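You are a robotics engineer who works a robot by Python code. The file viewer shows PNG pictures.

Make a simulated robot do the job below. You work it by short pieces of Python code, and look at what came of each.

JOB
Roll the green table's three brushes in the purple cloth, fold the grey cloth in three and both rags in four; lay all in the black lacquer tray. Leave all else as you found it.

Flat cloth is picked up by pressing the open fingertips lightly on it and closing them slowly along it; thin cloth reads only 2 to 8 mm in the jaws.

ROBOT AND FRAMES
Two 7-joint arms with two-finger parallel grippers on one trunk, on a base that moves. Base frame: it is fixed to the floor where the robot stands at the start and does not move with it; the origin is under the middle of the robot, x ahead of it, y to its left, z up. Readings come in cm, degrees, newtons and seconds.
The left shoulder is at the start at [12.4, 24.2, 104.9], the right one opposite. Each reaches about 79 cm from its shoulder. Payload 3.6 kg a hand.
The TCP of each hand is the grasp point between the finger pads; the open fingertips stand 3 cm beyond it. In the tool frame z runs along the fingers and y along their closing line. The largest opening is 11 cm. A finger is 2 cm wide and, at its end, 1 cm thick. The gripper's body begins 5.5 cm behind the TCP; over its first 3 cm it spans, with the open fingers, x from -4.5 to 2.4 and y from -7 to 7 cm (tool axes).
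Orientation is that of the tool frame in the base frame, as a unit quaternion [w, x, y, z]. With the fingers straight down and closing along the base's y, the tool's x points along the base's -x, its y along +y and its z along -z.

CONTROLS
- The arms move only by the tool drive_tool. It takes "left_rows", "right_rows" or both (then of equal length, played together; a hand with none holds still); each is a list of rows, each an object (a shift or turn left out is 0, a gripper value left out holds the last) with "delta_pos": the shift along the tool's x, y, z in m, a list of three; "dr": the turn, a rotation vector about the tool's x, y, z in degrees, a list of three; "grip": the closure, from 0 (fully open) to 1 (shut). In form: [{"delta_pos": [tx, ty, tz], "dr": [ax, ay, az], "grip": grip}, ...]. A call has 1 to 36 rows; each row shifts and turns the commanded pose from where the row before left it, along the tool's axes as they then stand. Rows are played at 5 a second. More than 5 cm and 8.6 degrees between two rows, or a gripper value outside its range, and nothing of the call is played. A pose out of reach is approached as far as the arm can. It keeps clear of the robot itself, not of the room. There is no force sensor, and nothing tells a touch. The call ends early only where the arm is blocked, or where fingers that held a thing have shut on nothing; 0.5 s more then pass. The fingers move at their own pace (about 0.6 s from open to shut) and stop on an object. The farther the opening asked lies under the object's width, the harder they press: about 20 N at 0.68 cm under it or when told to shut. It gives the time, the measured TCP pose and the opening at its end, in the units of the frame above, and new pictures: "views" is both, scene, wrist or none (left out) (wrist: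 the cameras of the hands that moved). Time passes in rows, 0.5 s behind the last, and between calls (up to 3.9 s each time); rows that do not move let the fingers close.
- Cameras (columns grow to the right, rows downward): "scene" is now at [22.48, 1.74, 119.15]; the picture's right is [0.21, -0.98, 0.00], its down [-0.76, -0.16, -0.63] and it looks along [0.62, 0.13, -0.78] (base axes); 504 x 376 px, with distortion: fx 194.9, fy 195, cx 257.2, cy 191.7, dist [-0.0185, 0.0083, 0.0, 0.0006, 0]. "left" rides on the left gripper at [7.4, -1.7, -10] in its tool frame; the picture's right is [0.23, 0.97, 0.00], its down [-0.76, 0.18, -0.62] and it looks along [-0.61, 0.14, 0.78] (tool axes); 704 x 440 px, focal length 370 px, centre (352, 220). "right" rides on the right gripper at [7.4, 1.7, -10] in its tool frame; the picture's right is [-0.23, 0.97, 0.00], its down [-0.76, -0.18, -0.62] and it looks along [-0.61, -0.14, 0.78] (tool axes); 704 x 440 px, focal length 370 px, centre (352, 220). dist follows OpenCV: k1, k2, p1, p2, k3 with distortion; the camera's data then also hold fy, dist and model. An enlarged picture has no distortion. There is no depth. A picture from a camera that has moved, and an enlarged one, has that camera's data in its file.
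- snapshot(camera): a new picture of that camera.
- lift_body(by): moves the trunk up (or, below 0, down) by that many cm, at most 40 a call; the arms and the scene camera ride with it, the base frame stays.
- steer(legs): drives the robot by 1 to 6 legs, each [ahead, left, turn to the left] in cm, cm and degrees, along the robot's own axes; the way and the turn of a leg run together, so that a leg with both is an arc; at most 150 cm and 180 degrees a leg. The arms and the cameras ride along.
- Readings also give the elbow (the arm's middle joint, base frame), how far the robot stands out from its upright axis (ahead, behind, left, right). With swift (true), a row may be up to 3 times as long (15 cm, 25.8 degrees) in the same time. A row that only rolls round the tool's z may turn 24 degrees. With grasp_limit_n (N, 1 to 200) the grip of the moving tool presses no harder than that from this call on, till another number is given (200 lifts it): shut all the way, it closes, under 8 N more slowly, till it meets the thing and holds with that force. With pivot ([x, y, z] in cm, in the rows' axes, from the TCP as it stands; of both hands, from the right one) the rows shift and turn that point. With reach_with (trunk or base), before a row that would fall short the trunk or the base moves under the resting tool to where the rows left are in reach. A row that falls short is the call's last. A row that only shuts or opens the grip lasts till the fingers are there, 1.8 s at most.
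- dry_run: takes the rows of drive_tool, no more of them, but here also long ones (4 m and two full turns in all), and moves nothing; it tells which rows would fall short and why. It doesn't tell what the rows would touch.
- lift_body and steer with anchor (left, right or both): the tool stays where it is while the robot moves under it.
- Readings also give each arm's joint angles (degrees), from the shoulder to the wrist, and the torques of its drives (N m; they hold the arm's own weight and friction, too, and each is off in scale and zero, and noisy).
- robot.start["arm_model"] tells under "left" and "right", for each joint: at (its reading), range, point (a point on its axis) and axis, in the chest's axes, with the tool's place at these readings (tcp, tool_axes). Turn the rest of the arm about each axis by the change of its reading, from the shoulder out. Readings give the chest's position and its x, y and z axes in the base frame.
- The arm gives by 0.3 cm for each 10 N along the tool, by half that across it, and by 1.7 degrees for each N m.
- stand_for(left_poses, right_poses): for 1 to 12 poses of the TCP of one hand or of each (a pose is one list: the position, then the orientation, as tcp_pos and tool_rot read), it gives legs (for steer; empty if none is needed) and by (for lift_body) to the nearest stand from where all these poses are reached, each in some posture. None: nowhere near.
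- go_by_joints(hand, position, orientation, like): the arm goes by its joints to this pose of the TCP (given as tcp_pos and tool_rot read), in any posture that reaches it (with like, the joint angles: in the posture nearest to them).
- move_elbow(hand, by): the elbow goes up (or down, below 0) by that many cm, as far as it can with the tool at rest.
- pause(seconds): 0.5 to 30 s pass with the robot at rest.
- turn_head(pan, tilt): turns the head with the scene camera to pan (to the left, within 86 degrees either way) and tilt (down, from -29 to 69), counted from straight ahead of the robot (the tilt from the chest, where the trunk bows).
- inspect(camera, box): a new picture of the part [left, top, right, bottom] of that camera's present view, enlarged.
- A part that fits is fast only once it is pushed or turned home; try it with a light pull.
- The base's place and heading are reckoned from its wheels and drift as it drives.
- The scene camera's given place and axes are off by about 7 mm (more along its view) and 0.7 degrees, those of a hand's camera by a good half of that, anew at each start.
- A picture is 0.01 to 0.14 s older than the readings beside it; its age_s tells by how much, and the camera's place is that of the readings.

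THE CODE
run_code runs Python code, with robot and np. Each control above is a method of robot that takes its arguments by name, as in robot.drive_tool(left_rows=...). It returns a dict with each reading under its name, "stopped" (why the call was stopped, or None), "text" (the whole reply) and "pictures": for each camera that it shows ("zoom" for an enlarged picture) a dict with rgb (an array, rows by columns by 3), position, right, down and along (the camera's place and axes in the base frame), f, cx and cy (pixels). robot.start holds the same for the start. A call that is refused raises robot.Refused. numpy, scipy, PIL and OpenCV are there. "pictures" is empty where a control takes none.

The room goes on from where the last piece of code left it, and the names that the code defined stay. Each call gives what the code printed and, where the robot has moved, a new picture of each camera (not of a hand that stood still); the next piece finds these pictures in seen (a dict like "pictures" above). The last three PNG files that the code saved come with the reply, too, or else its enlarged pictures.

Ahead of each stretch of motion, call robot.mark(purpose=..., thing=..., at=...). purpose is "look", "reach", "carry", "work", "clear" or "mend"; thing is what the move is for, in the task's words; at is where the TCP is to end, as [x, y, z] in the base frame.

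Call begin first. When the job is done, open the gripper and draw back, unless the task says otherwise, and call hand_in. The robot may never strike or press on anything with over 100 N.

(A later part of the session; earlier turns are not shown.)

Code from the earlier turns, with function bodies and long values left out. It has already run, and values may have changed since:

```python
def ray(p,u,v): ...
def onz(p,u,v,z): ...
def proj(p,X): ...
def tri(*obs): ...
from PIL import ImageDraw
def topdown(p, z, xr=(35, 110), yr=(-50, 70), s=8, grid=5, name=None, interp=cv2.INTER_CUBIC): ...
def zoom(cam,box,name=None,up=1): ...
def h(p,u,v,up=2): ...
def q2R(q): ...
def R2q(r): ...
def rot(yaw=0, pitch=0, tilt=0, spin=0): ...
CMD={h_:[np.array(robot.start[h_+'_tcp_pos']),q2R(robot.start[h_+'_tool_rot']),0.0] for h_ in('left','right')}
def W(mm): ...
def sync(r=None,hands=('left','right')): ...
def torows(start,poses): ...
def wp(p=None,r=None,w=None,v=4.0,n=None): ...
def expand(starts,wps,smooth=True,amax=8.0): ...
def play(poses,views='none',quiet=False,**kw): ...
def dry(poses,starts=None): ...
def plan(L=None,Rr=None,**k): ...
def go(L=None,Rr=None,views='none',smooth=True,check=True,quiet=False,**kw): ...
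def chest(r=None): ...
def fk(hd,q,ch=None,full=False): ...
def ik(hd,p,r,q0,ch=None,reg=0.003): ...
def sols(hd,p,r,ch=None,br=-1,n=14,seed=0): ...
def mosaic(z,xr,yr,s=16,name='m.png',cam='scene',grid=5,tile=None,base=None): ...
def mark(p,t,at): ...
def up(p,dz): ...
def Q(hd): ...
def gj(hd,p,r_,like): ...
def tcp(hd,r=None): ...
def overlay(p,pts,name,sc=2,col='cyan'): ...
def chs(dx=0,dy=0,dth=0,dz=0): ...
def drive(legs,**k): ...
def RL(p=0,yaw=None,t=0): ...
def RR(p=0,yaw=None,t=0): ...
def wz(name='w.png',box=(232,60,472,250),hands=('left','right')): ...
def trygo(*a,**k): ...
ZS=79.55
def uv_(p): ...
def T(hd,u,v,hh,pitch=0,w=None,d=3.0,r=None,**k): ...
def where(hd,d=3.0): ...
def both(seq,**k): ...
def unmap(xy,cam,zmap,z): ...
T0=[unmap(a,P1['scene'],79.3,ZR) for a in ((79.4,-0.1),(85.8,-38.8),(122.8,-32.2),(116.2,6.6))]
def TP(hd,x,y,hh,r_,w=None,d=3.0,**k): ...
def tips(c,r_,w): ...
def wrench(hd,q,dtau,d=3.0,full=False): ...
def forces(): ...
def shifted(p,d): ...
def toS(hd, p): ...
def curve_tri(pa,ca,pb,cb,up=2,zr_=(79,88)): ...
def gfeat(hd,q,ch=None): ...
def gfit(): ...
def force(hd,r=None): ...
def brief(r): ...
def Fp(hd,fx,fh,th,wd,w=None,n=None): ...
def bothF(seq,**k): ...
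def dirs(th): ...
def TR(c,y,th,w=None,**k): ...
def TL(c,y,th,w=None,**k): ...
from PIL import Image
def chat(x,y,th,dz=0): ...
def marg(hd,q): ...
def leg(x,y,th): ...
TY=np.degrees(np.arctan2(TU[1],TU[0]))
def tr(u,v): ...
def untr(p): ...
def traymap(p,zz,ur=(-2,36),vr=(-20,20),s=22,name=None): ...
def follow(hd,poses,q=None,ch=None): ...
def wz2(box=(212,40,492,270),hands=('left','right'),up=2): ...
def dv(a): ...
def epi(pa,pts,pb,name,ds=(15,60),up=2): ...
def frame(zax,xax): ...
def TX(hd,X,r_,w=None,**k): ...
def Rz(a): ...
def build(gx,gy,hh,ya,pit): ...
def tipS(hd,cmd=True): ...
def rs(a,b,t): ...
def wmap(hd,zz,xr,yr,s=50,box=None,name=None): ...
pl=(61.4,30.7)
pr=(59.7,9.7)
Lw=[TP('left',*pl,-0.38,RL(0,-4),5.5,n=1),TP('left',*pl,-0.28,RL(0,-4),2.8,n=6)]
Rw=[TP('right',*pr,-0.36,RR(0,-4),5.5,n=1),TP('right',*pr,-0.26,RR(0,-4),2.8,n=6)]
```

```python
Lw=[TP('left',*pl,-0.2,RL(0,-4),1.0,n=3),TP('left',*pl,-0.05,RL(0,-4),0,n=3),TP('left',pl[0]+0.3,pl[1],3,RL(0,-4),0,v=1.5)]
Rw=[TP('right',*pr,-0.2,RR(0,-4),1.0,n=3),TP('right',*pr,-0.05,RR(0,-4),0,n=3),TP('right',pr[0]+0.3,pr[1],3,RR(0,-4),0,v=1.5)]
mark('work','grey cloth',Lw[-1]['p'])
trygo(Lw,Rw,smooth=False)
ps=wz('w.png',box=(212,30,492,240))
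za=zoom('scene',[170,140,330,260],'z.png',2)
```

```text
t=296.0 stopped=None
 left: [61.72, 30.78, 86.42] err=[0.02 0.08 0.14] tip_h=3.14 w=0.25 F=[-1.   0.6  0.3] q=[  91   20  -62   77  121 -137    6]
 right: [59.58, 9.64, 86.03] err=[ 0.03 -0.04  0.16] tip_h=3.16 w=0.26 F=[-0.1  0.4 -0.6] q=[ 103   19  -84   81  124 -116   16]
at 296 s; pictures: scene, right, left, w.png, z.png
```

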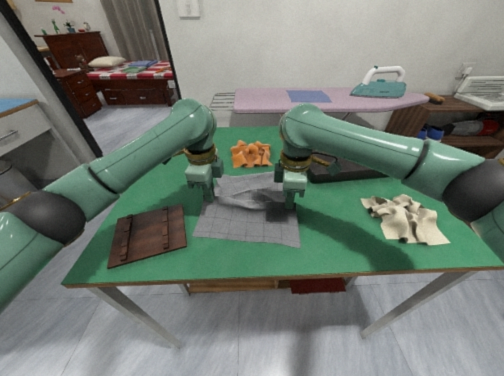

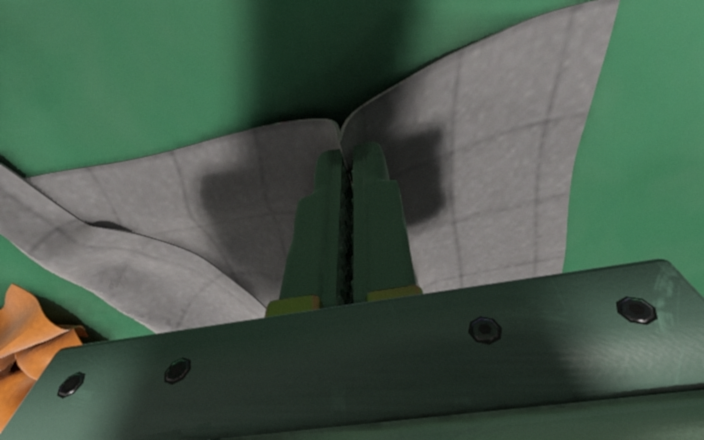

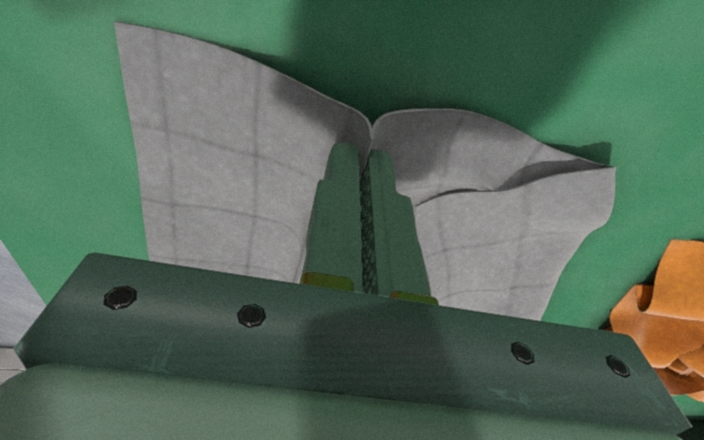

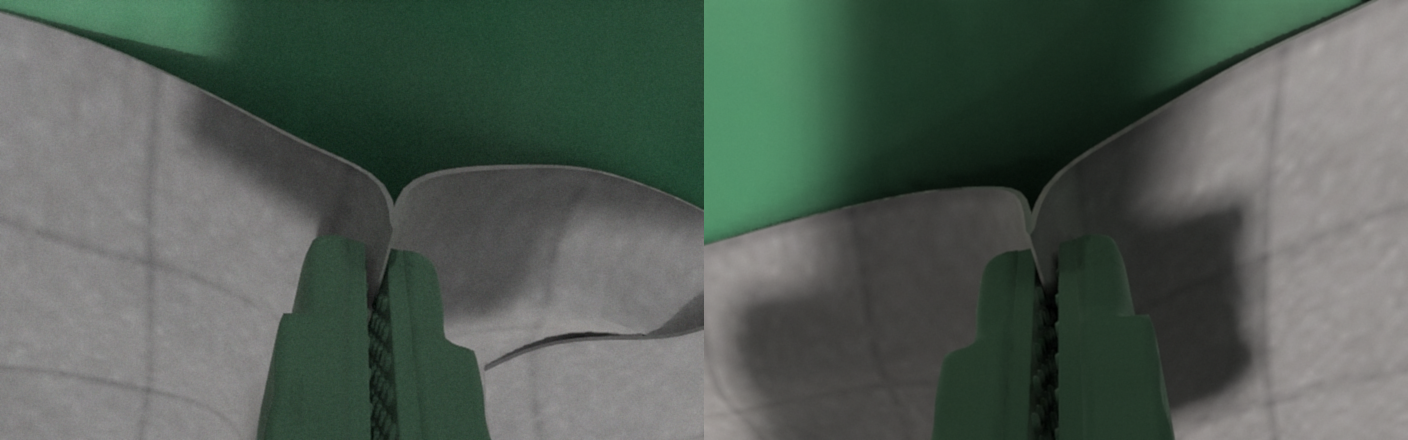

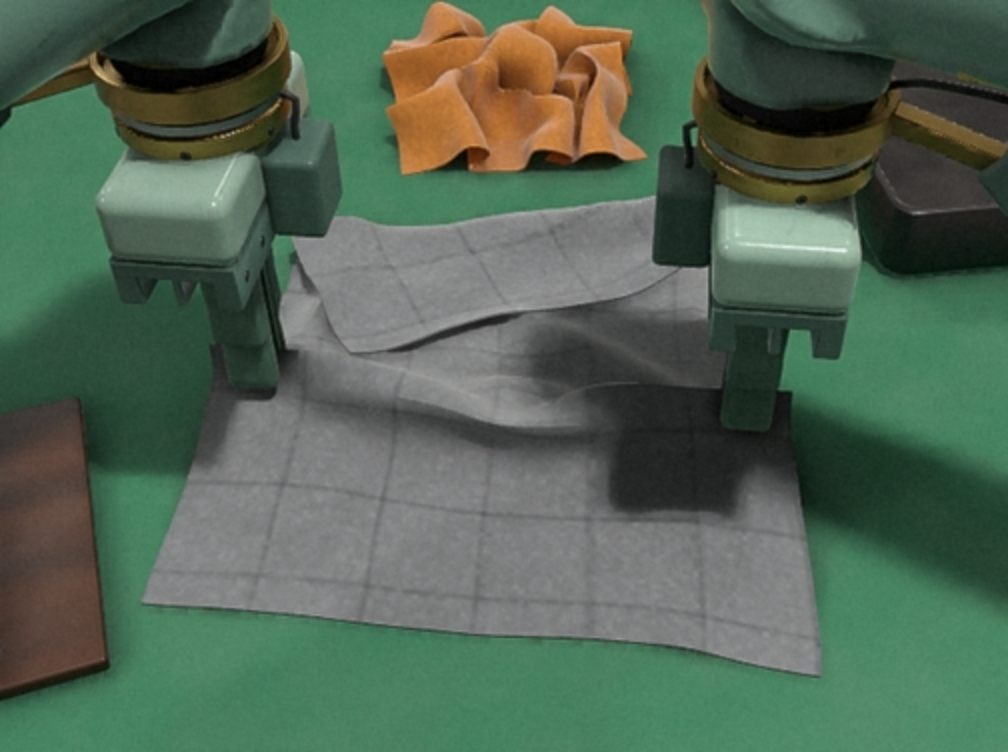

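```python
Lw=[TP('left',62,31.2,10,RL(5,-2),0,v=2.5),TP('left',60.5,30.5,30,RL(22,3),0,v=3.2)]
Rw=[TP('right',61,8.9,10,RR(5,-2),0,v=2.5),TP('right',61.7,8.0,30,RR(22,3),0,v=3.2)]
mark('work','grey cloth',Lw[-1]['p'])
go(Lw,Rw)
za=zoom('scene',[160,50,380,230],'z.png',2)
```

```text
t=298.6 stopped=None
 left: [59.51, 30.32, 113.25] err=[ 0.13 -0.12  0.19] tip_h=30.18 w=0.23 F=[ 0.1 -2.1 -1. ] q=[ 127   23  -70   81  140 -141   24]
 right: [60.23, 7.91, 112.83] err=[ 0.1  -0.01  0.18] tip_h=30.18 w=0.26 F=[-0.3  2.4 -0.8] q=[ 131   21  -77   80  137 -130   16]
at 300 s; pictures: scene, right, left, z.png
```

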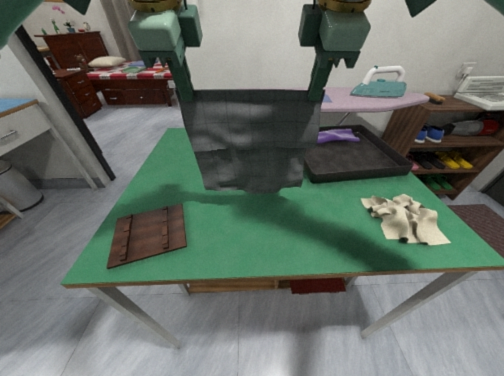

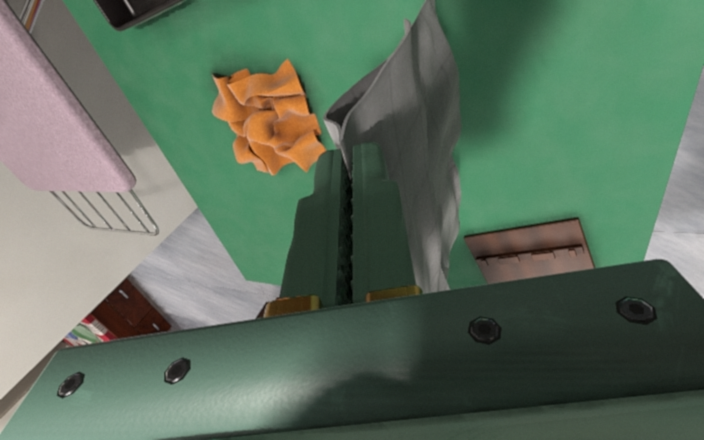

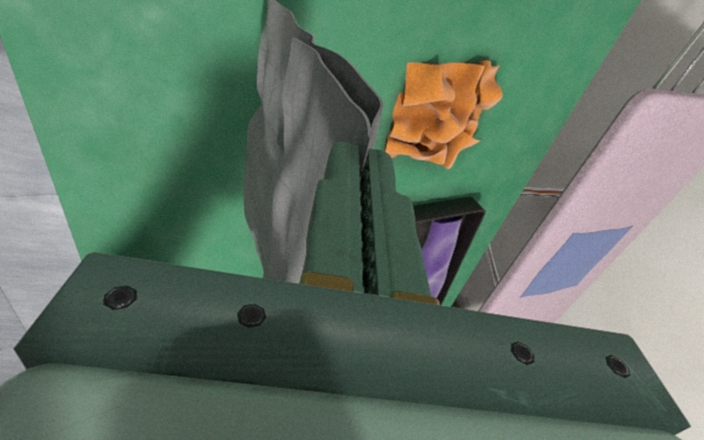

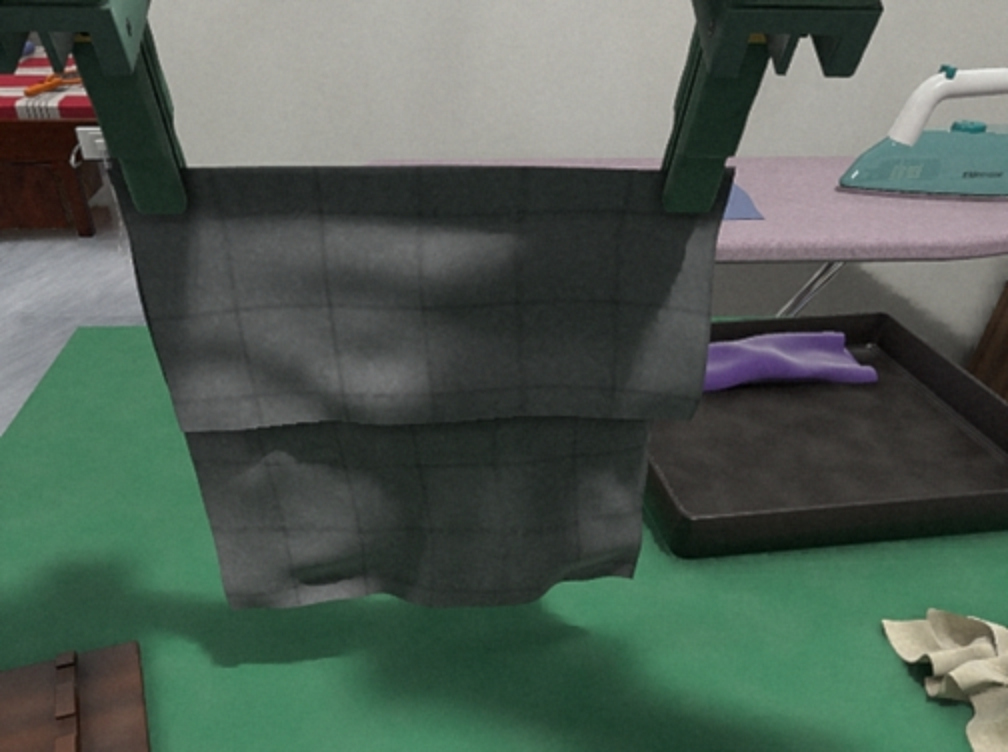

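```python
za=zoom('scene',[195,145,315,215],'z.png',2)
zr=toS('right',zoom('right',[340,0,500,110],'r.png',2))
zl=toS('left',zoom('left',[220,0,380,110],'l.png',2))
```

```text
at 302 s; pictures: z.png, r.png, l.png
```

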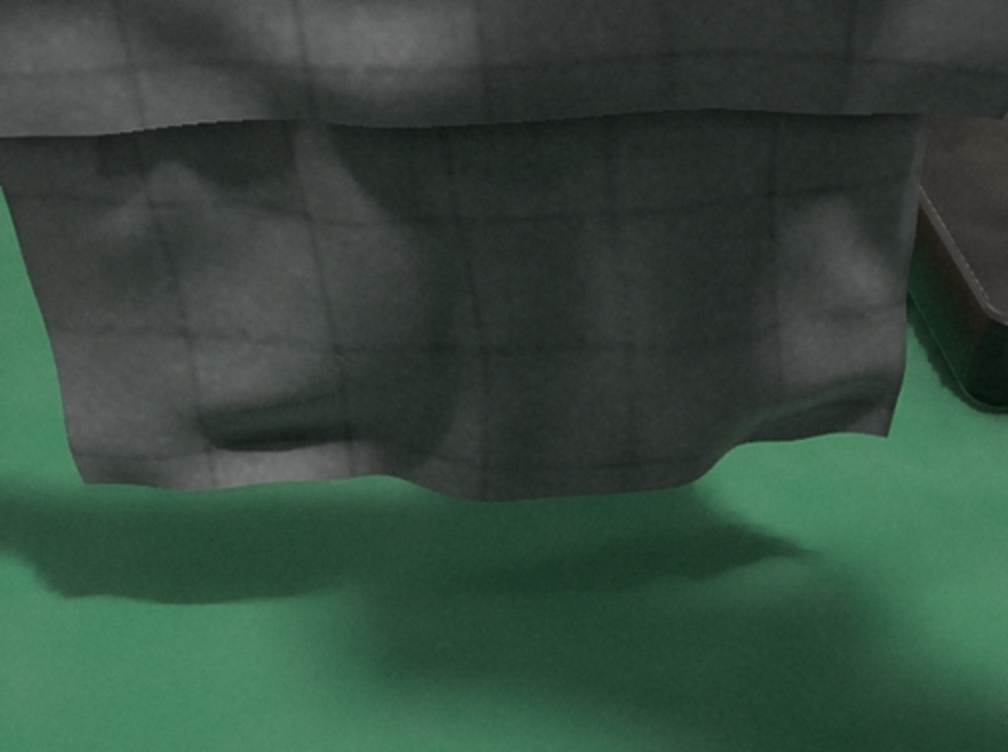

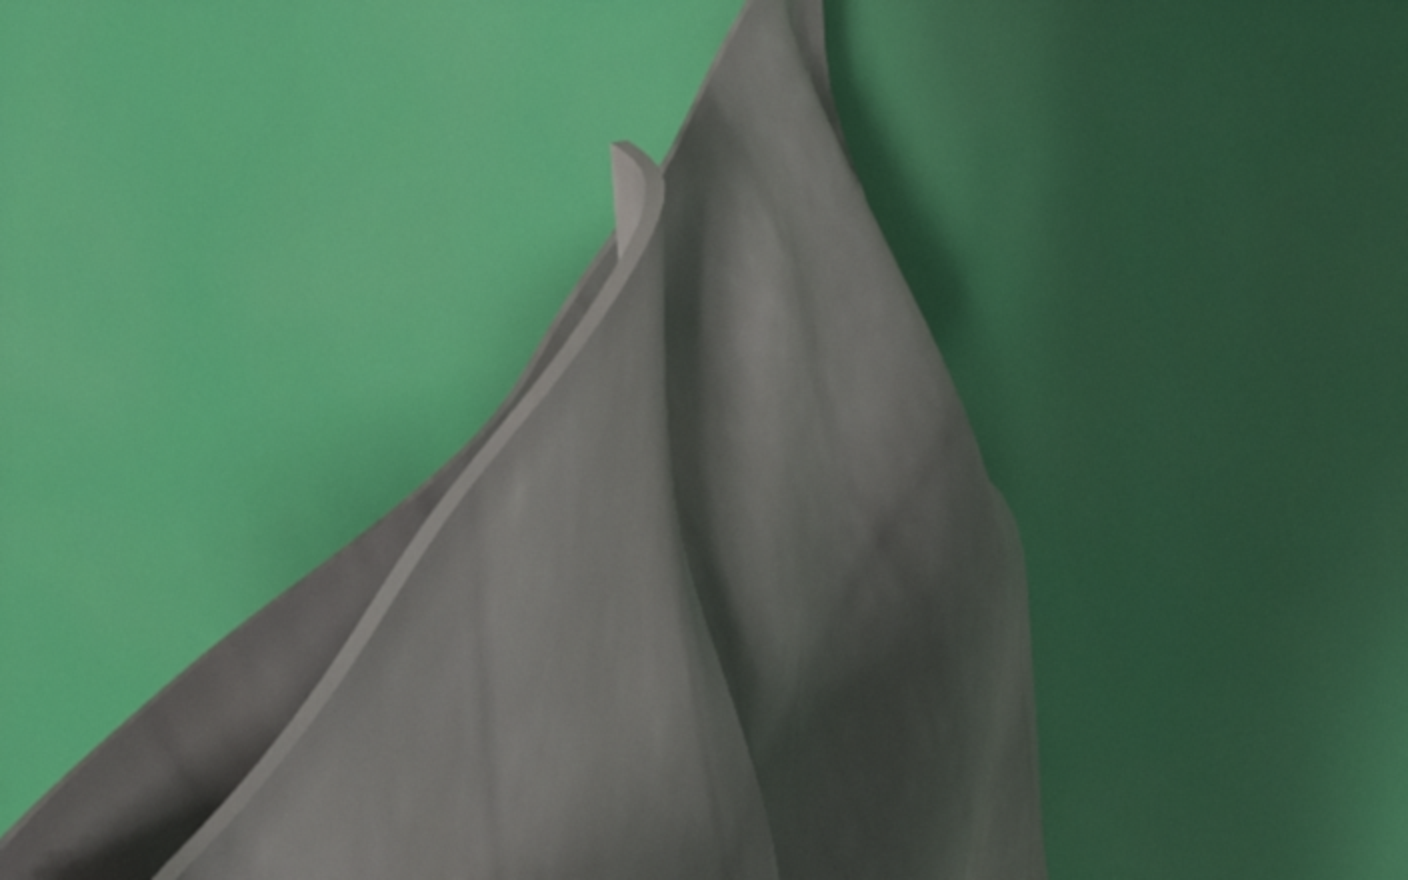

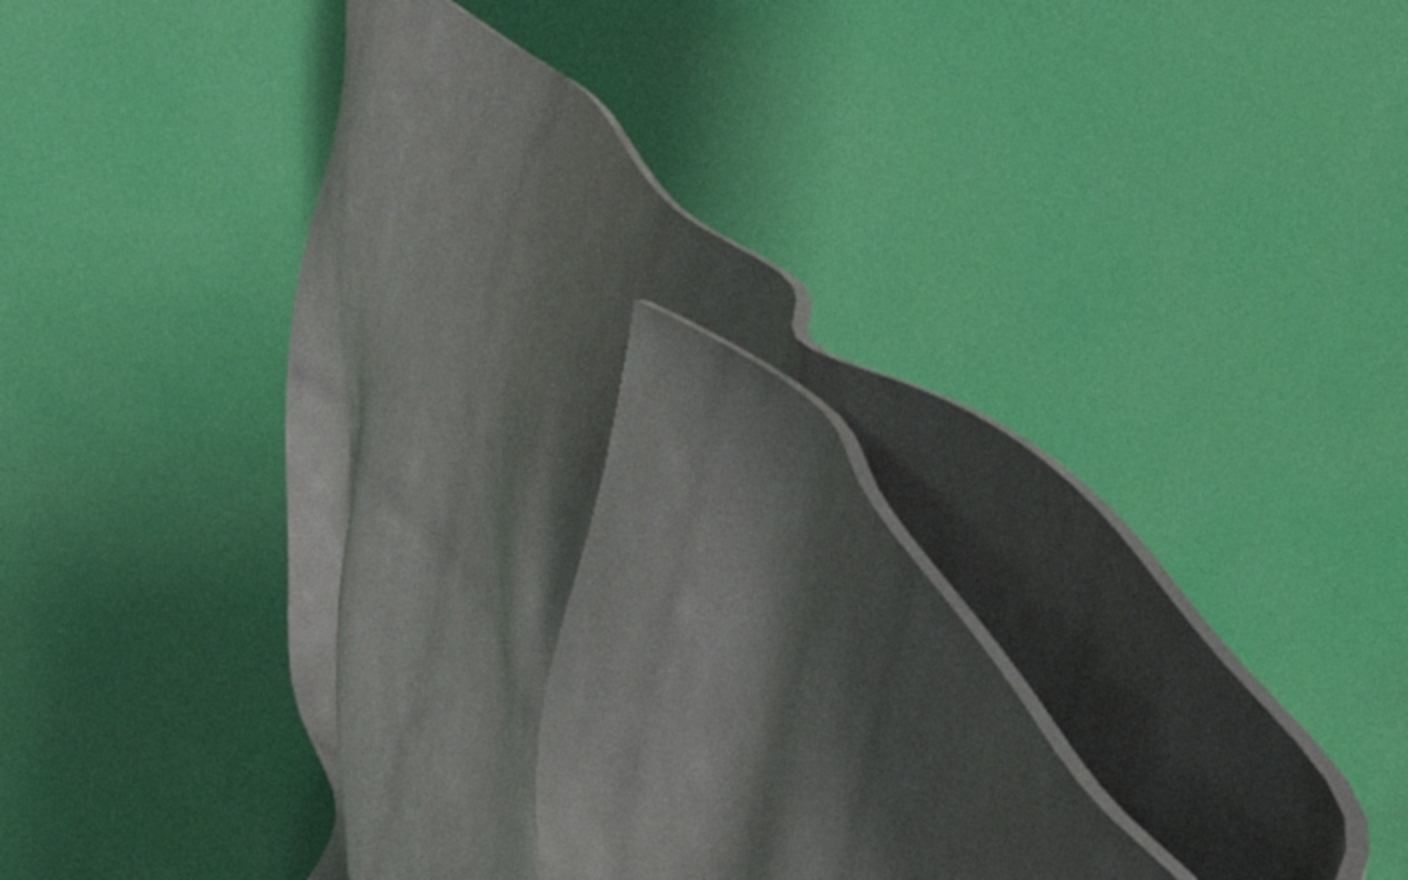

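```python
HV=11.15
for b in [(21,-14,7),(21,-14,4),(21,-16,5),(21,-12,5)]:
    s_=''
    for hd,sg,RF in (('left',1,RL),('right',-1,RR)):
        for (u,hh,pit) in [(22.9,1.5,18),(24,24,40)]:
            t=TP(hd,*tr(u,sg*HV),hh,RF(pit,TY));q,e=ik(hd,t['p'],t['r'],np.array([95,20,-75,50,100,-100,-20.]),chat(*b),reg=0.0005);s_+=f' {hd[0]} e={e:.1f} q4={q[3]:.0f}'
    print(b,s_)
```

```text
(21, -14, 7)  l e=1.0 q4=11 l e=0.0 q4=41 r e=0.0 q4=39 r e=0.0 q4=61
(21, -14, 4)  l e=0.0 q4=16 l e=0.0 q4=49 r e=0.0 q4=25 r e=0.0 q4=55
(21, -16, 5)  l e=0.0 q4=15 l e=0.0 q4=50 r e=0.0 q4=26 r e=0.0 q4=55
(21, -12, 5)  l e=0.7 q4=11 l e=0.0 q4=43 r e=0.0 q4=35 r e=0.0 q4=59
at 302 s; pictures: none, as the robot has not moved
```

```python
mark('carry','grey cloth',CMD['left'][0]+[20,-29,0])
r=drive([leg(21,-15,3.5)])
print(untr(tipS('left')),untr(tipS('right')))
p=r['pictures']['scene']
overlay(p,np.array([[a[0],a[1],83.6] for a in T0]),'s.png')
```

```text
None [20.63, -13.6, 3.6] [30.81, -12.83, 105.34]
t=306.0 stopped=None
 left: [79.01, 3.01, 113.25] err=[0. 0. 0.] tip_h=30.18 w=0.23 F=[ 0.1 -2.8  0.4] q=[ 127   23  -70   81  140 -142   23]
 right: [80.49, -19.33, 112.82] err=[0. 0. 0.] tip_h=30.17 w=0.26 F=[-1.2  1.8 -0. ] q=[ 131   21  -77   80  137 -130   16]
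[ 7.53 19.25] [ 5.49 -3.05]
at 307 s; pictures: scene, right, left, s.png
```

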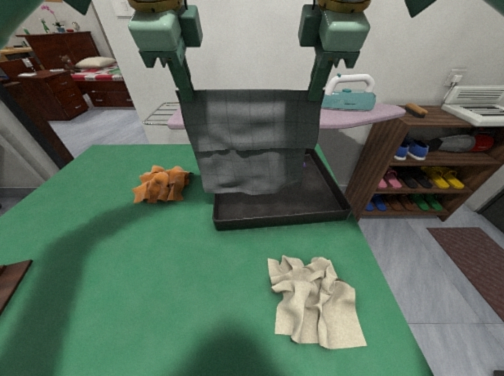

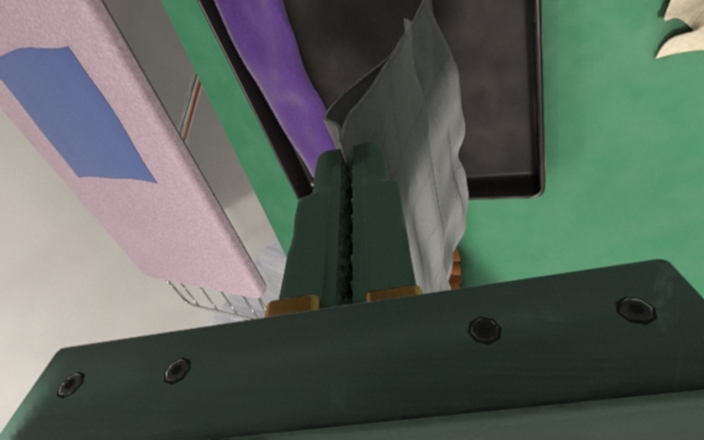

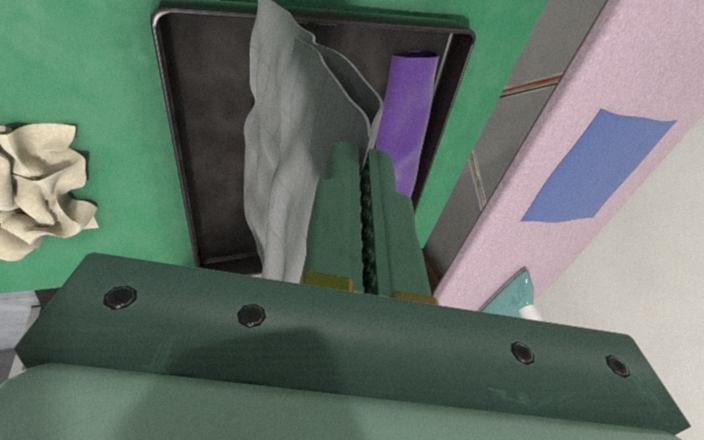

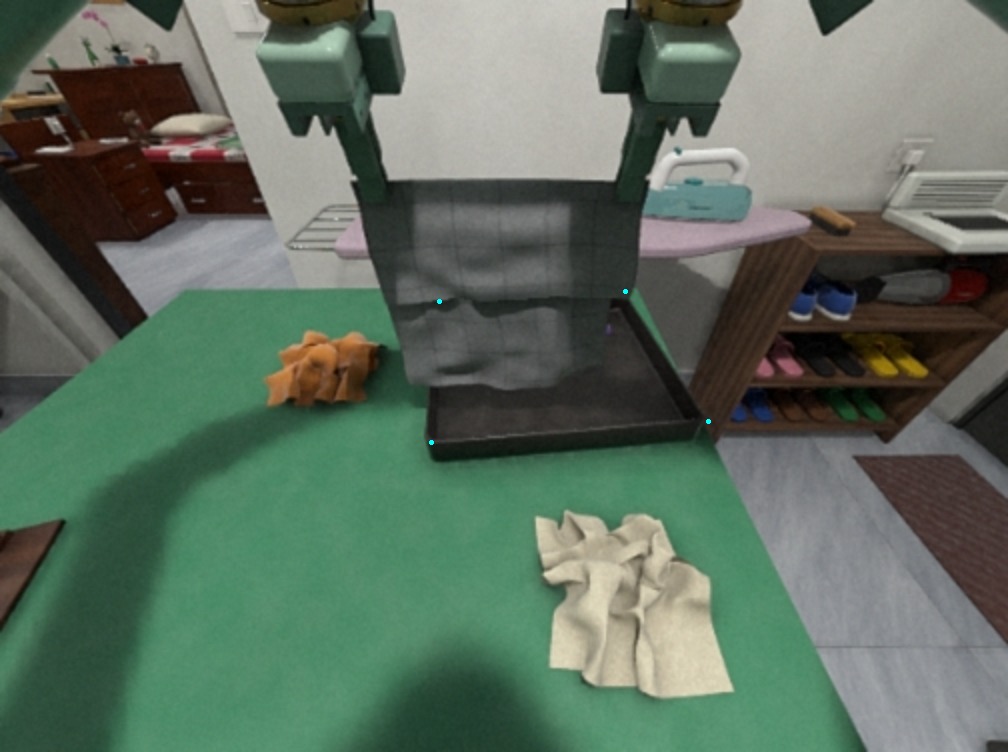

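```python
za=zoom('scene',[205,195,365,240],'z.png',2)
CB=zoom('scene',[250,245,390,350],'c1.png',2)
OD=zoom('scene',[124,152,200,209],'o1.png',2)
wl=toS('left',robot.snapshot(camera='left')['pictures']['left']);wr=toS('right',robot.snapshot(camera='right')['pictures']['right'])
print('left cam: front rim',[untr(onz(wl,*a,83.6)).round(2) for a in [(153,30),(192,262)]],'left rim',[untr(onz(wl,*a,83.6)).round(2) for a in [(200,5),(450,27)]],'far',[untr(onz(wl,*a,83.6)).round(2) for a in [(474,45),(430,235)]])
print('right cam: front rim',[untr(onz(wr,*a,83.6)).round(2) for a in [(539,5),(546,180)]],'left rim',[untr(onz(wr,*a,83.6)).round(2) for a in [(480,198),(530,197)]],'far',[untr(onz(wr,*a,83.6)).round(2) for a in [(197,2),(300,195)]])
print('roll near side L',[untr(onz(wl,*a,80.8)).round(1) for a in [(392,56),(383,100)]],'R',[untr(onz(wr,*a,80.8)).round(1) for a in [(282,2),(305,75),(325,120)]])
```

```text
left cam: front rim [array([-0.28, 16.52]), array([ -0.78, -12.55])] left rim [array([ 3.73, 18.7 ]), array([29.93, 18.31])] far [array([34.07, 16.55]), array([ 38.4 , -15.51])]
right cam: front rim [array([-0.45, -1.13]), array([-0.75, 16.5 ])] left rim [array([ 6.42, 18.7 ]), array([ 0.91, 18.77])] far [array([ 33.92, -10.27]), array([32.75, 17.08])]
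roll near side L [array([24.9, 14.1]), array([24.9,  8.6])] R [array([25. , -7.3]), array([25.7,  0.8]), array([25.3,  7. ])]
at 307 s; pictures: z.png, c1.png, o1.png
```

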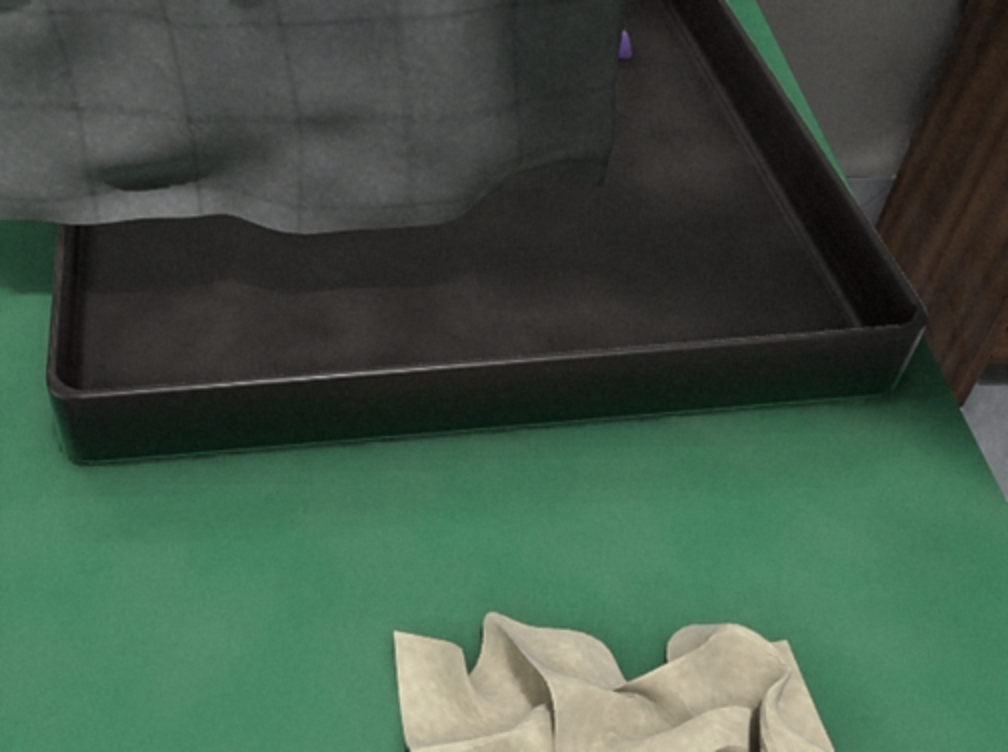

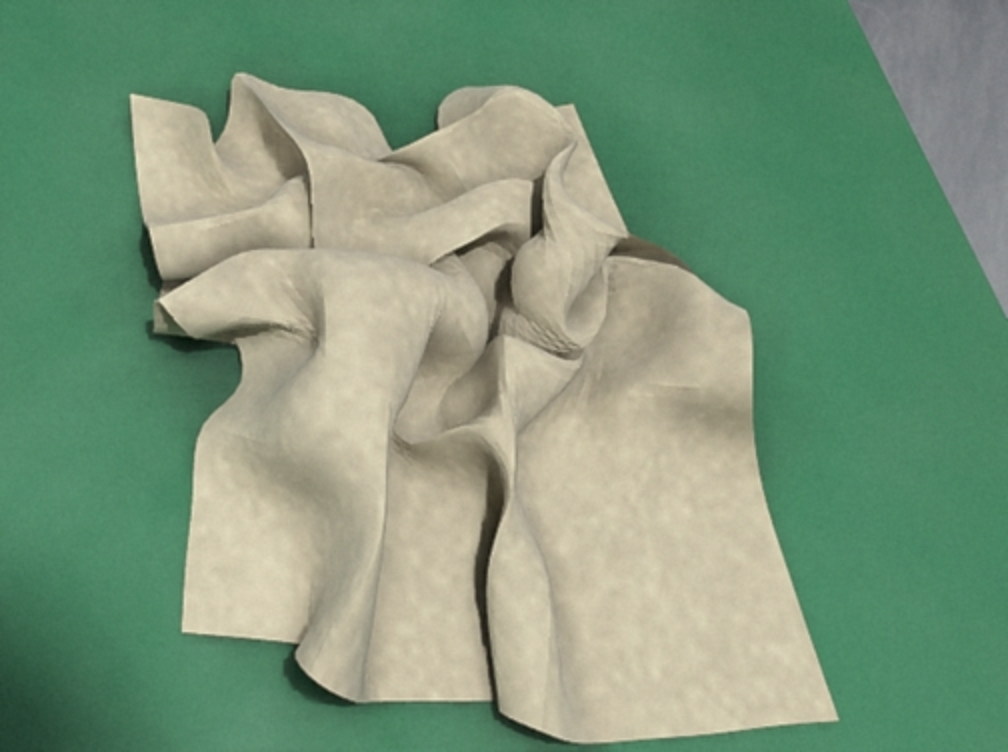

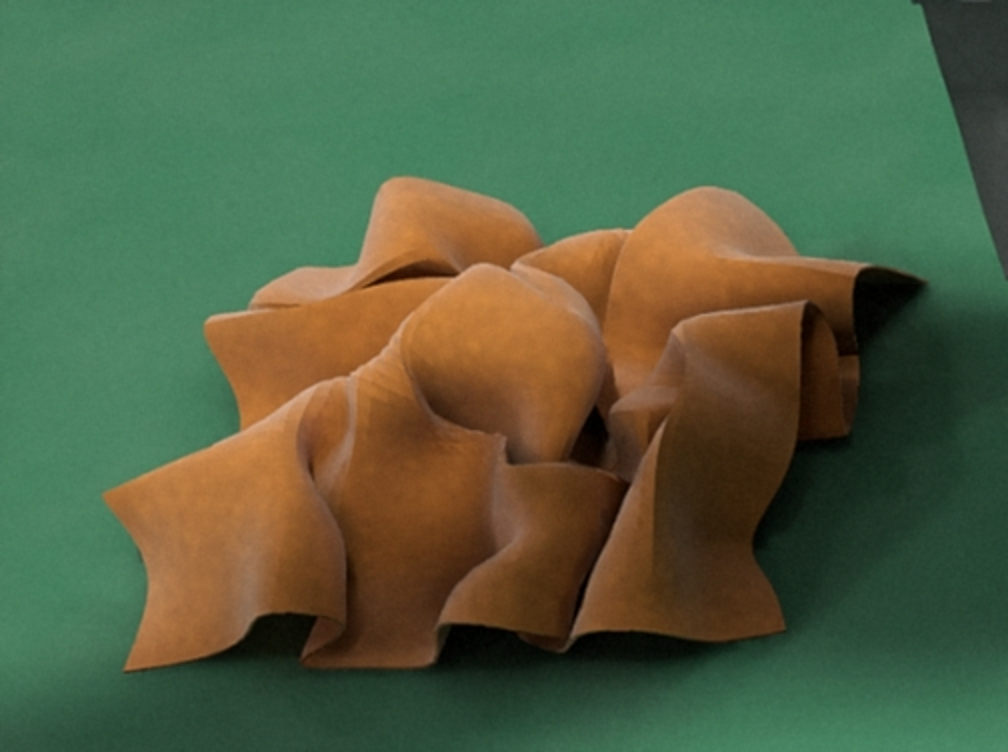

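```python
VC=1.0
def pair(u,hh,pit,w=0,hv=None,du=0,**k):
    hv=HV if hv is None else hv
    return TP('left',*tr(u+du,VC+hv),hh,RL(pit,TY),w,**k),TP('right',*tr(u-du,VC-hv),hh,RR(pit,TY),w,**k)
def gop(ws,f=None,**k): return (f or go)([a for a,b in ws],[b for a,b in ws],**k)
ws=[pair(15,28.5,32,v=3),pair(22.0,25.5,38,v=1.5)]
ws[0][0]['p'][1]+=2;ws[0][1]['p'][1]+=2
mark('carry','grey cloth',ws[-1][0]['p'])
gop(ws)
za=zoom('scene',[190,85,350,225],'z.png',2)
zr=toS('right',zoom('right',[340,0,560,140],'r.png',2))
zl=toS('left',zoom('left',[150,0,370,140],'l.png',2))
```

```text
t=309.3 stopped=None
 left: [93.73, -1.69, 108.12] err=[-0.06 -0.05 -0.02] tip_h=25.48 w=0.25 F=[-1.5 -1.   0.3] q=[ 115    3  -63   53   86 -113   -6]
 right: [97.28, -23.56, 107.74] err=[-0.02  0.05  0.01] tip_h=25.51 w=0.26 F=[-0.5  1.1  0.5] q=[ 114   16  -63   56   91 -102  -30]
at 311 s; pictures: scene, right, left, z.png, r.png, l.png
```

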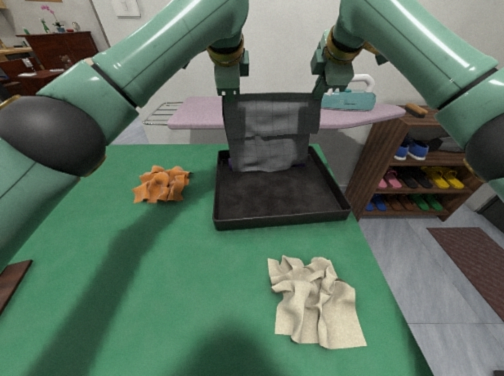

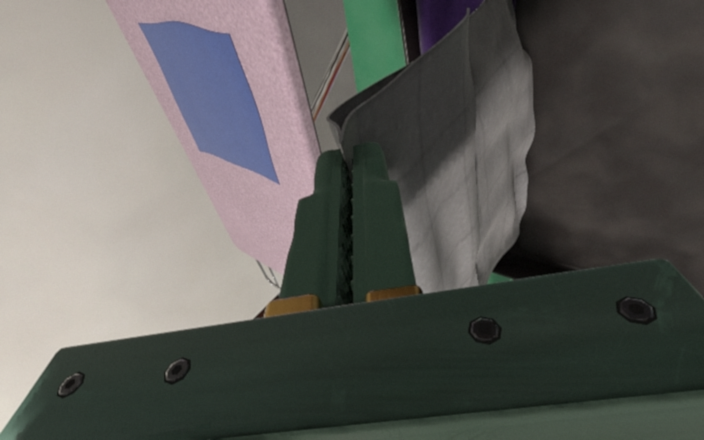

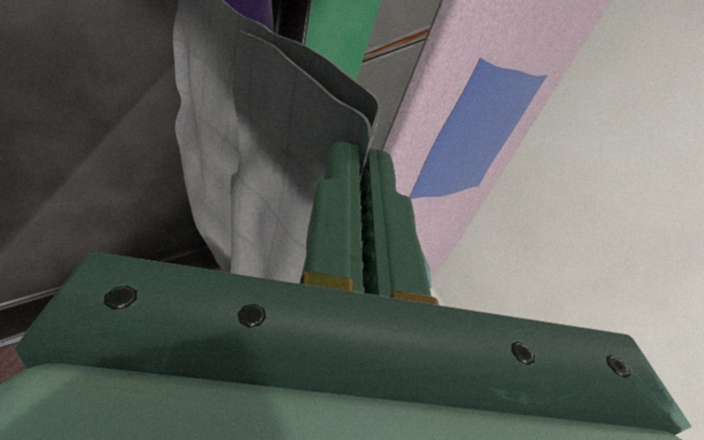

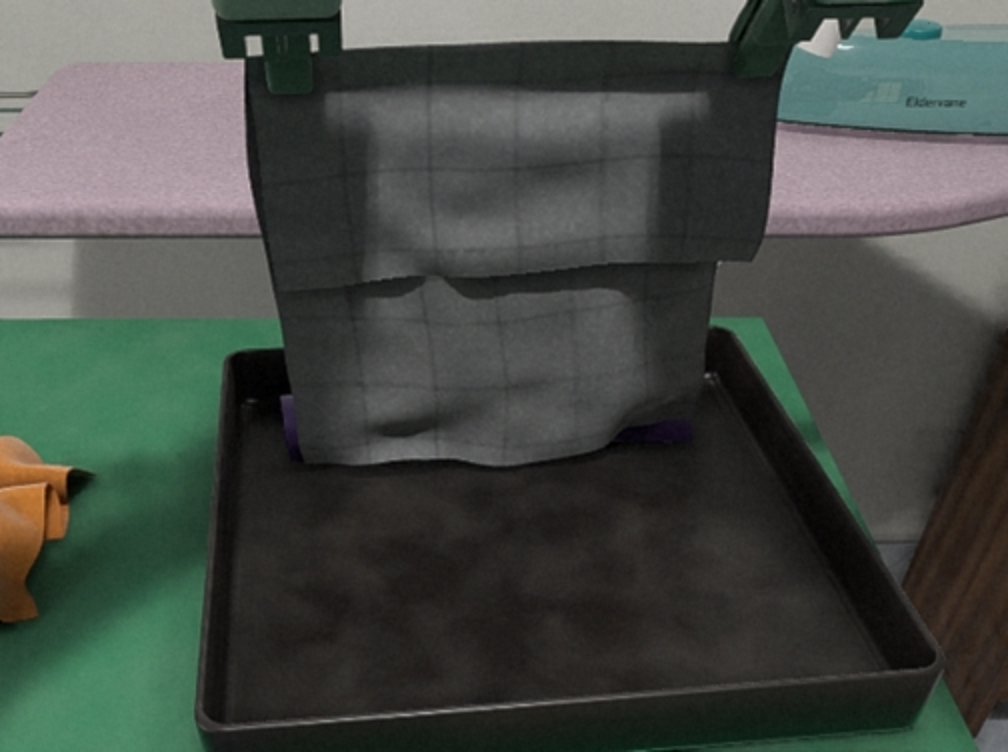

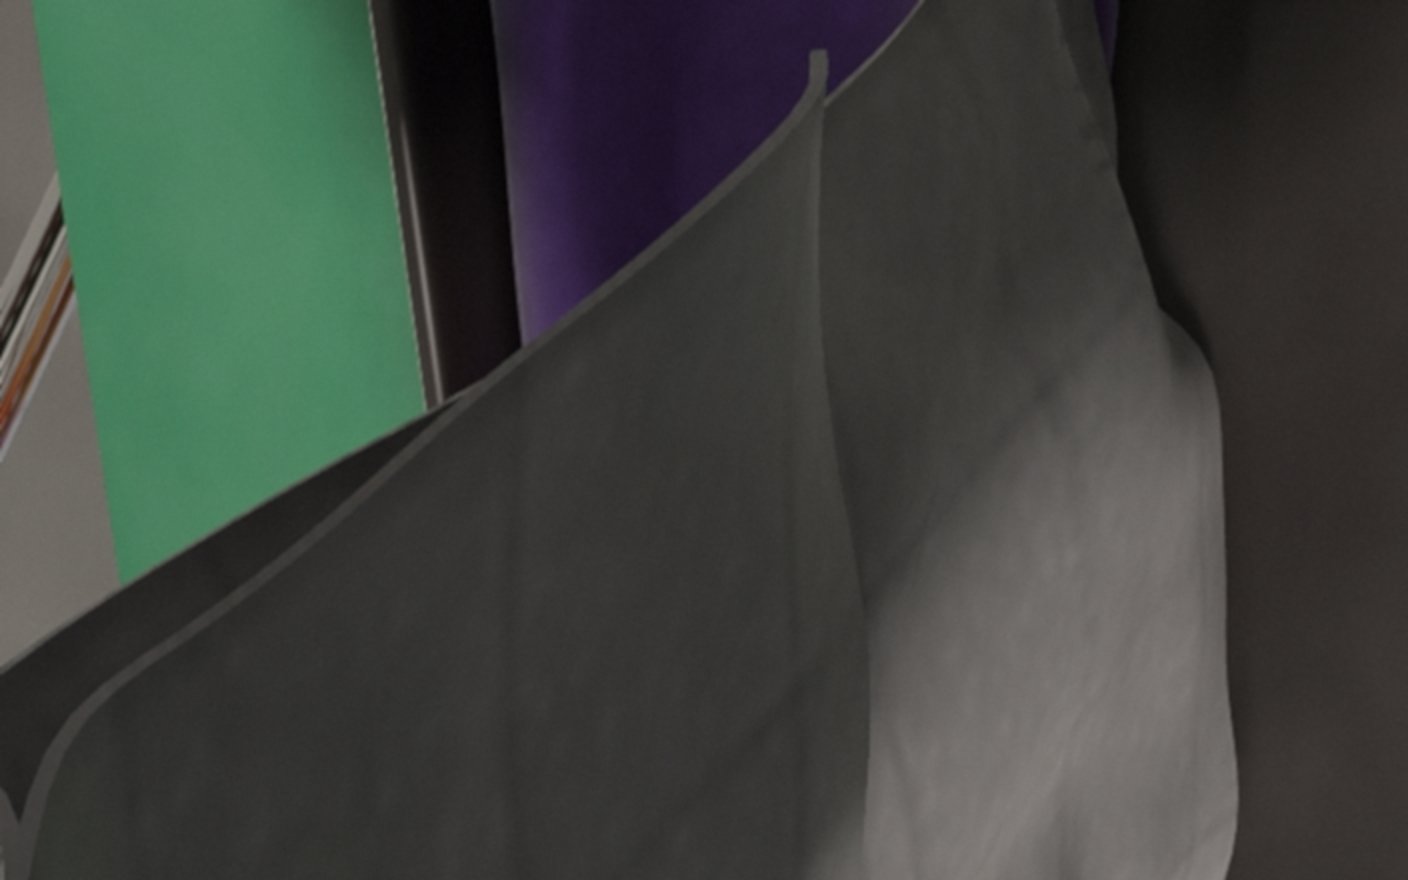

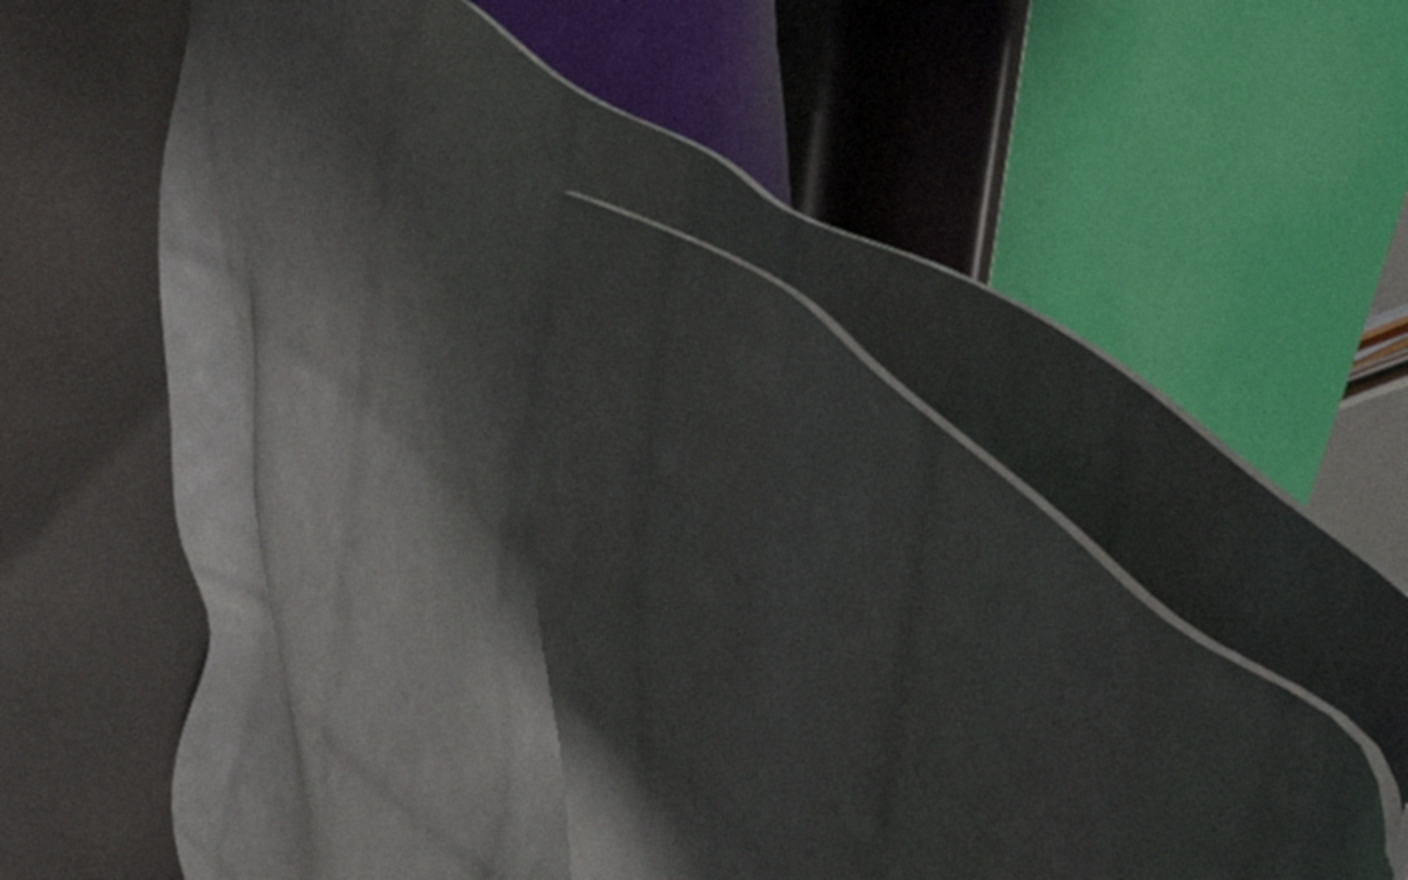

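```python
def ctri(pa,ca,pb,cb,up=2,zr_=(79,90),f=untr):
    cb=np.array(cb,float);t=np.linspace(0,len(cb)-1,400);C=np.stack([np.interp(t,range(len(cb)),cb[:,j]) for j in(0,1)],1)
    for a in ca:
        zs_=np.linspace(*zr_,300);X=np.array([onz(*h(pa,*a,up),q) for q in zs_]);U=(proj(pb,X)+.5)*up-.5
        D=np.linalg.norm(U[:,None]-C[None],axis=2).min(1);i=D.argmin();print(a,np.round(f(X[i]),1),'h=%.1f'%(X[i][2]-ZS),round(D[i],1))
ctri(za,[(340,464),(400,461),(440,459),(500,466),(560,459)],zl,[(190,0),(160,200),(165,350),(178,520),(210,630),(172,800),(185,879)])
ctri(za,[(400,461),(440,459),(500,466),(560,459),(610,443)],zr,[(1112,120),(1120,200),(1160,305),(1215,380),(1225,600),(1238,800),(1225,879)])
print('flap corners',untr(tri(h(za,278,292),h(zl,567,192))[0]),tri(h(za,278,292),h(zl,567,192)),untr(tri(h(za,754,261),h(zr,818,50))[0]),tri(h(za,754,261),h(zr,818,50)))
```

```text
(340, 464) [23.1 10.8] h=1.8 1.2
(400, 461) [22.7  7.1] h=2.0 1.2
(440, 459) [23.   4.5] h=1.7 1.4
(500, 466) [22.6  0.6] h=1.1 1.0
(560, 459) [23.7 -3.5] h=0.6 153.8
(400, 461) [25.2  6.9] h=0.2 261.4
(440, 459) [23.7  4.4] h=1.2 152.6
(500, 466) [22.3  0.7] h=1.4 1.0
(560, 459) [22.8 -3.3] h=1.3 0.9
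(610, 443) [23.9 -6.8] h=1.5 0.9
flap corners [22.46 13.48] (array([95.83,  0.08, 93.61]), [0.03, 0.03]) [ 22.04 -12.99] (array([100.11, -26.04,  94.29]), [0.15, 0.15])
at 311 s; pictures: none, as the robot has not moved
```

```python
ws=[pair(23.4,25.2,38,v=0.8),pair(23.0,24.2,37,v=0.7),pair(20.2,23.2,35,v=1.0),pair(17.2,19,30,v=1.6),pair(12.6,14.2,22,v=1.8),pair(11.0,12.5,17,v=1.2)]
mark('work','grey cloth',ws[-1][0]['p'])
gop(ws)
za=zoom('scene',[190,120,350,240],'z.png',2)
zr=toS('right',zoom('right',[150,0,560,256],'r.png',2))
zl=toS('left',zoom('left',[150,0,560,256],'l.png',2))
```

```text
t=314.4 stopped=None
 left: [83.86, -3.45, 95.62] err=[-0.06 -0.04 -0.03] tip_h=12.47 w=0.23 F=[ 0.4 -0.7  0.4] q=[ 104   12  -68   77  112 -129   21]
 right: [87.33, -25.4, 95.19] err=[-0.1  -0.02 -0.05] tip_h=12.45 w=0.26 F=[ 0.9  1.9 -0.7] q=[ 105   28  -70   81  112 -118   -8]
at 315 s; pictures: scene, right, left, z.png, r.png, l.png
```

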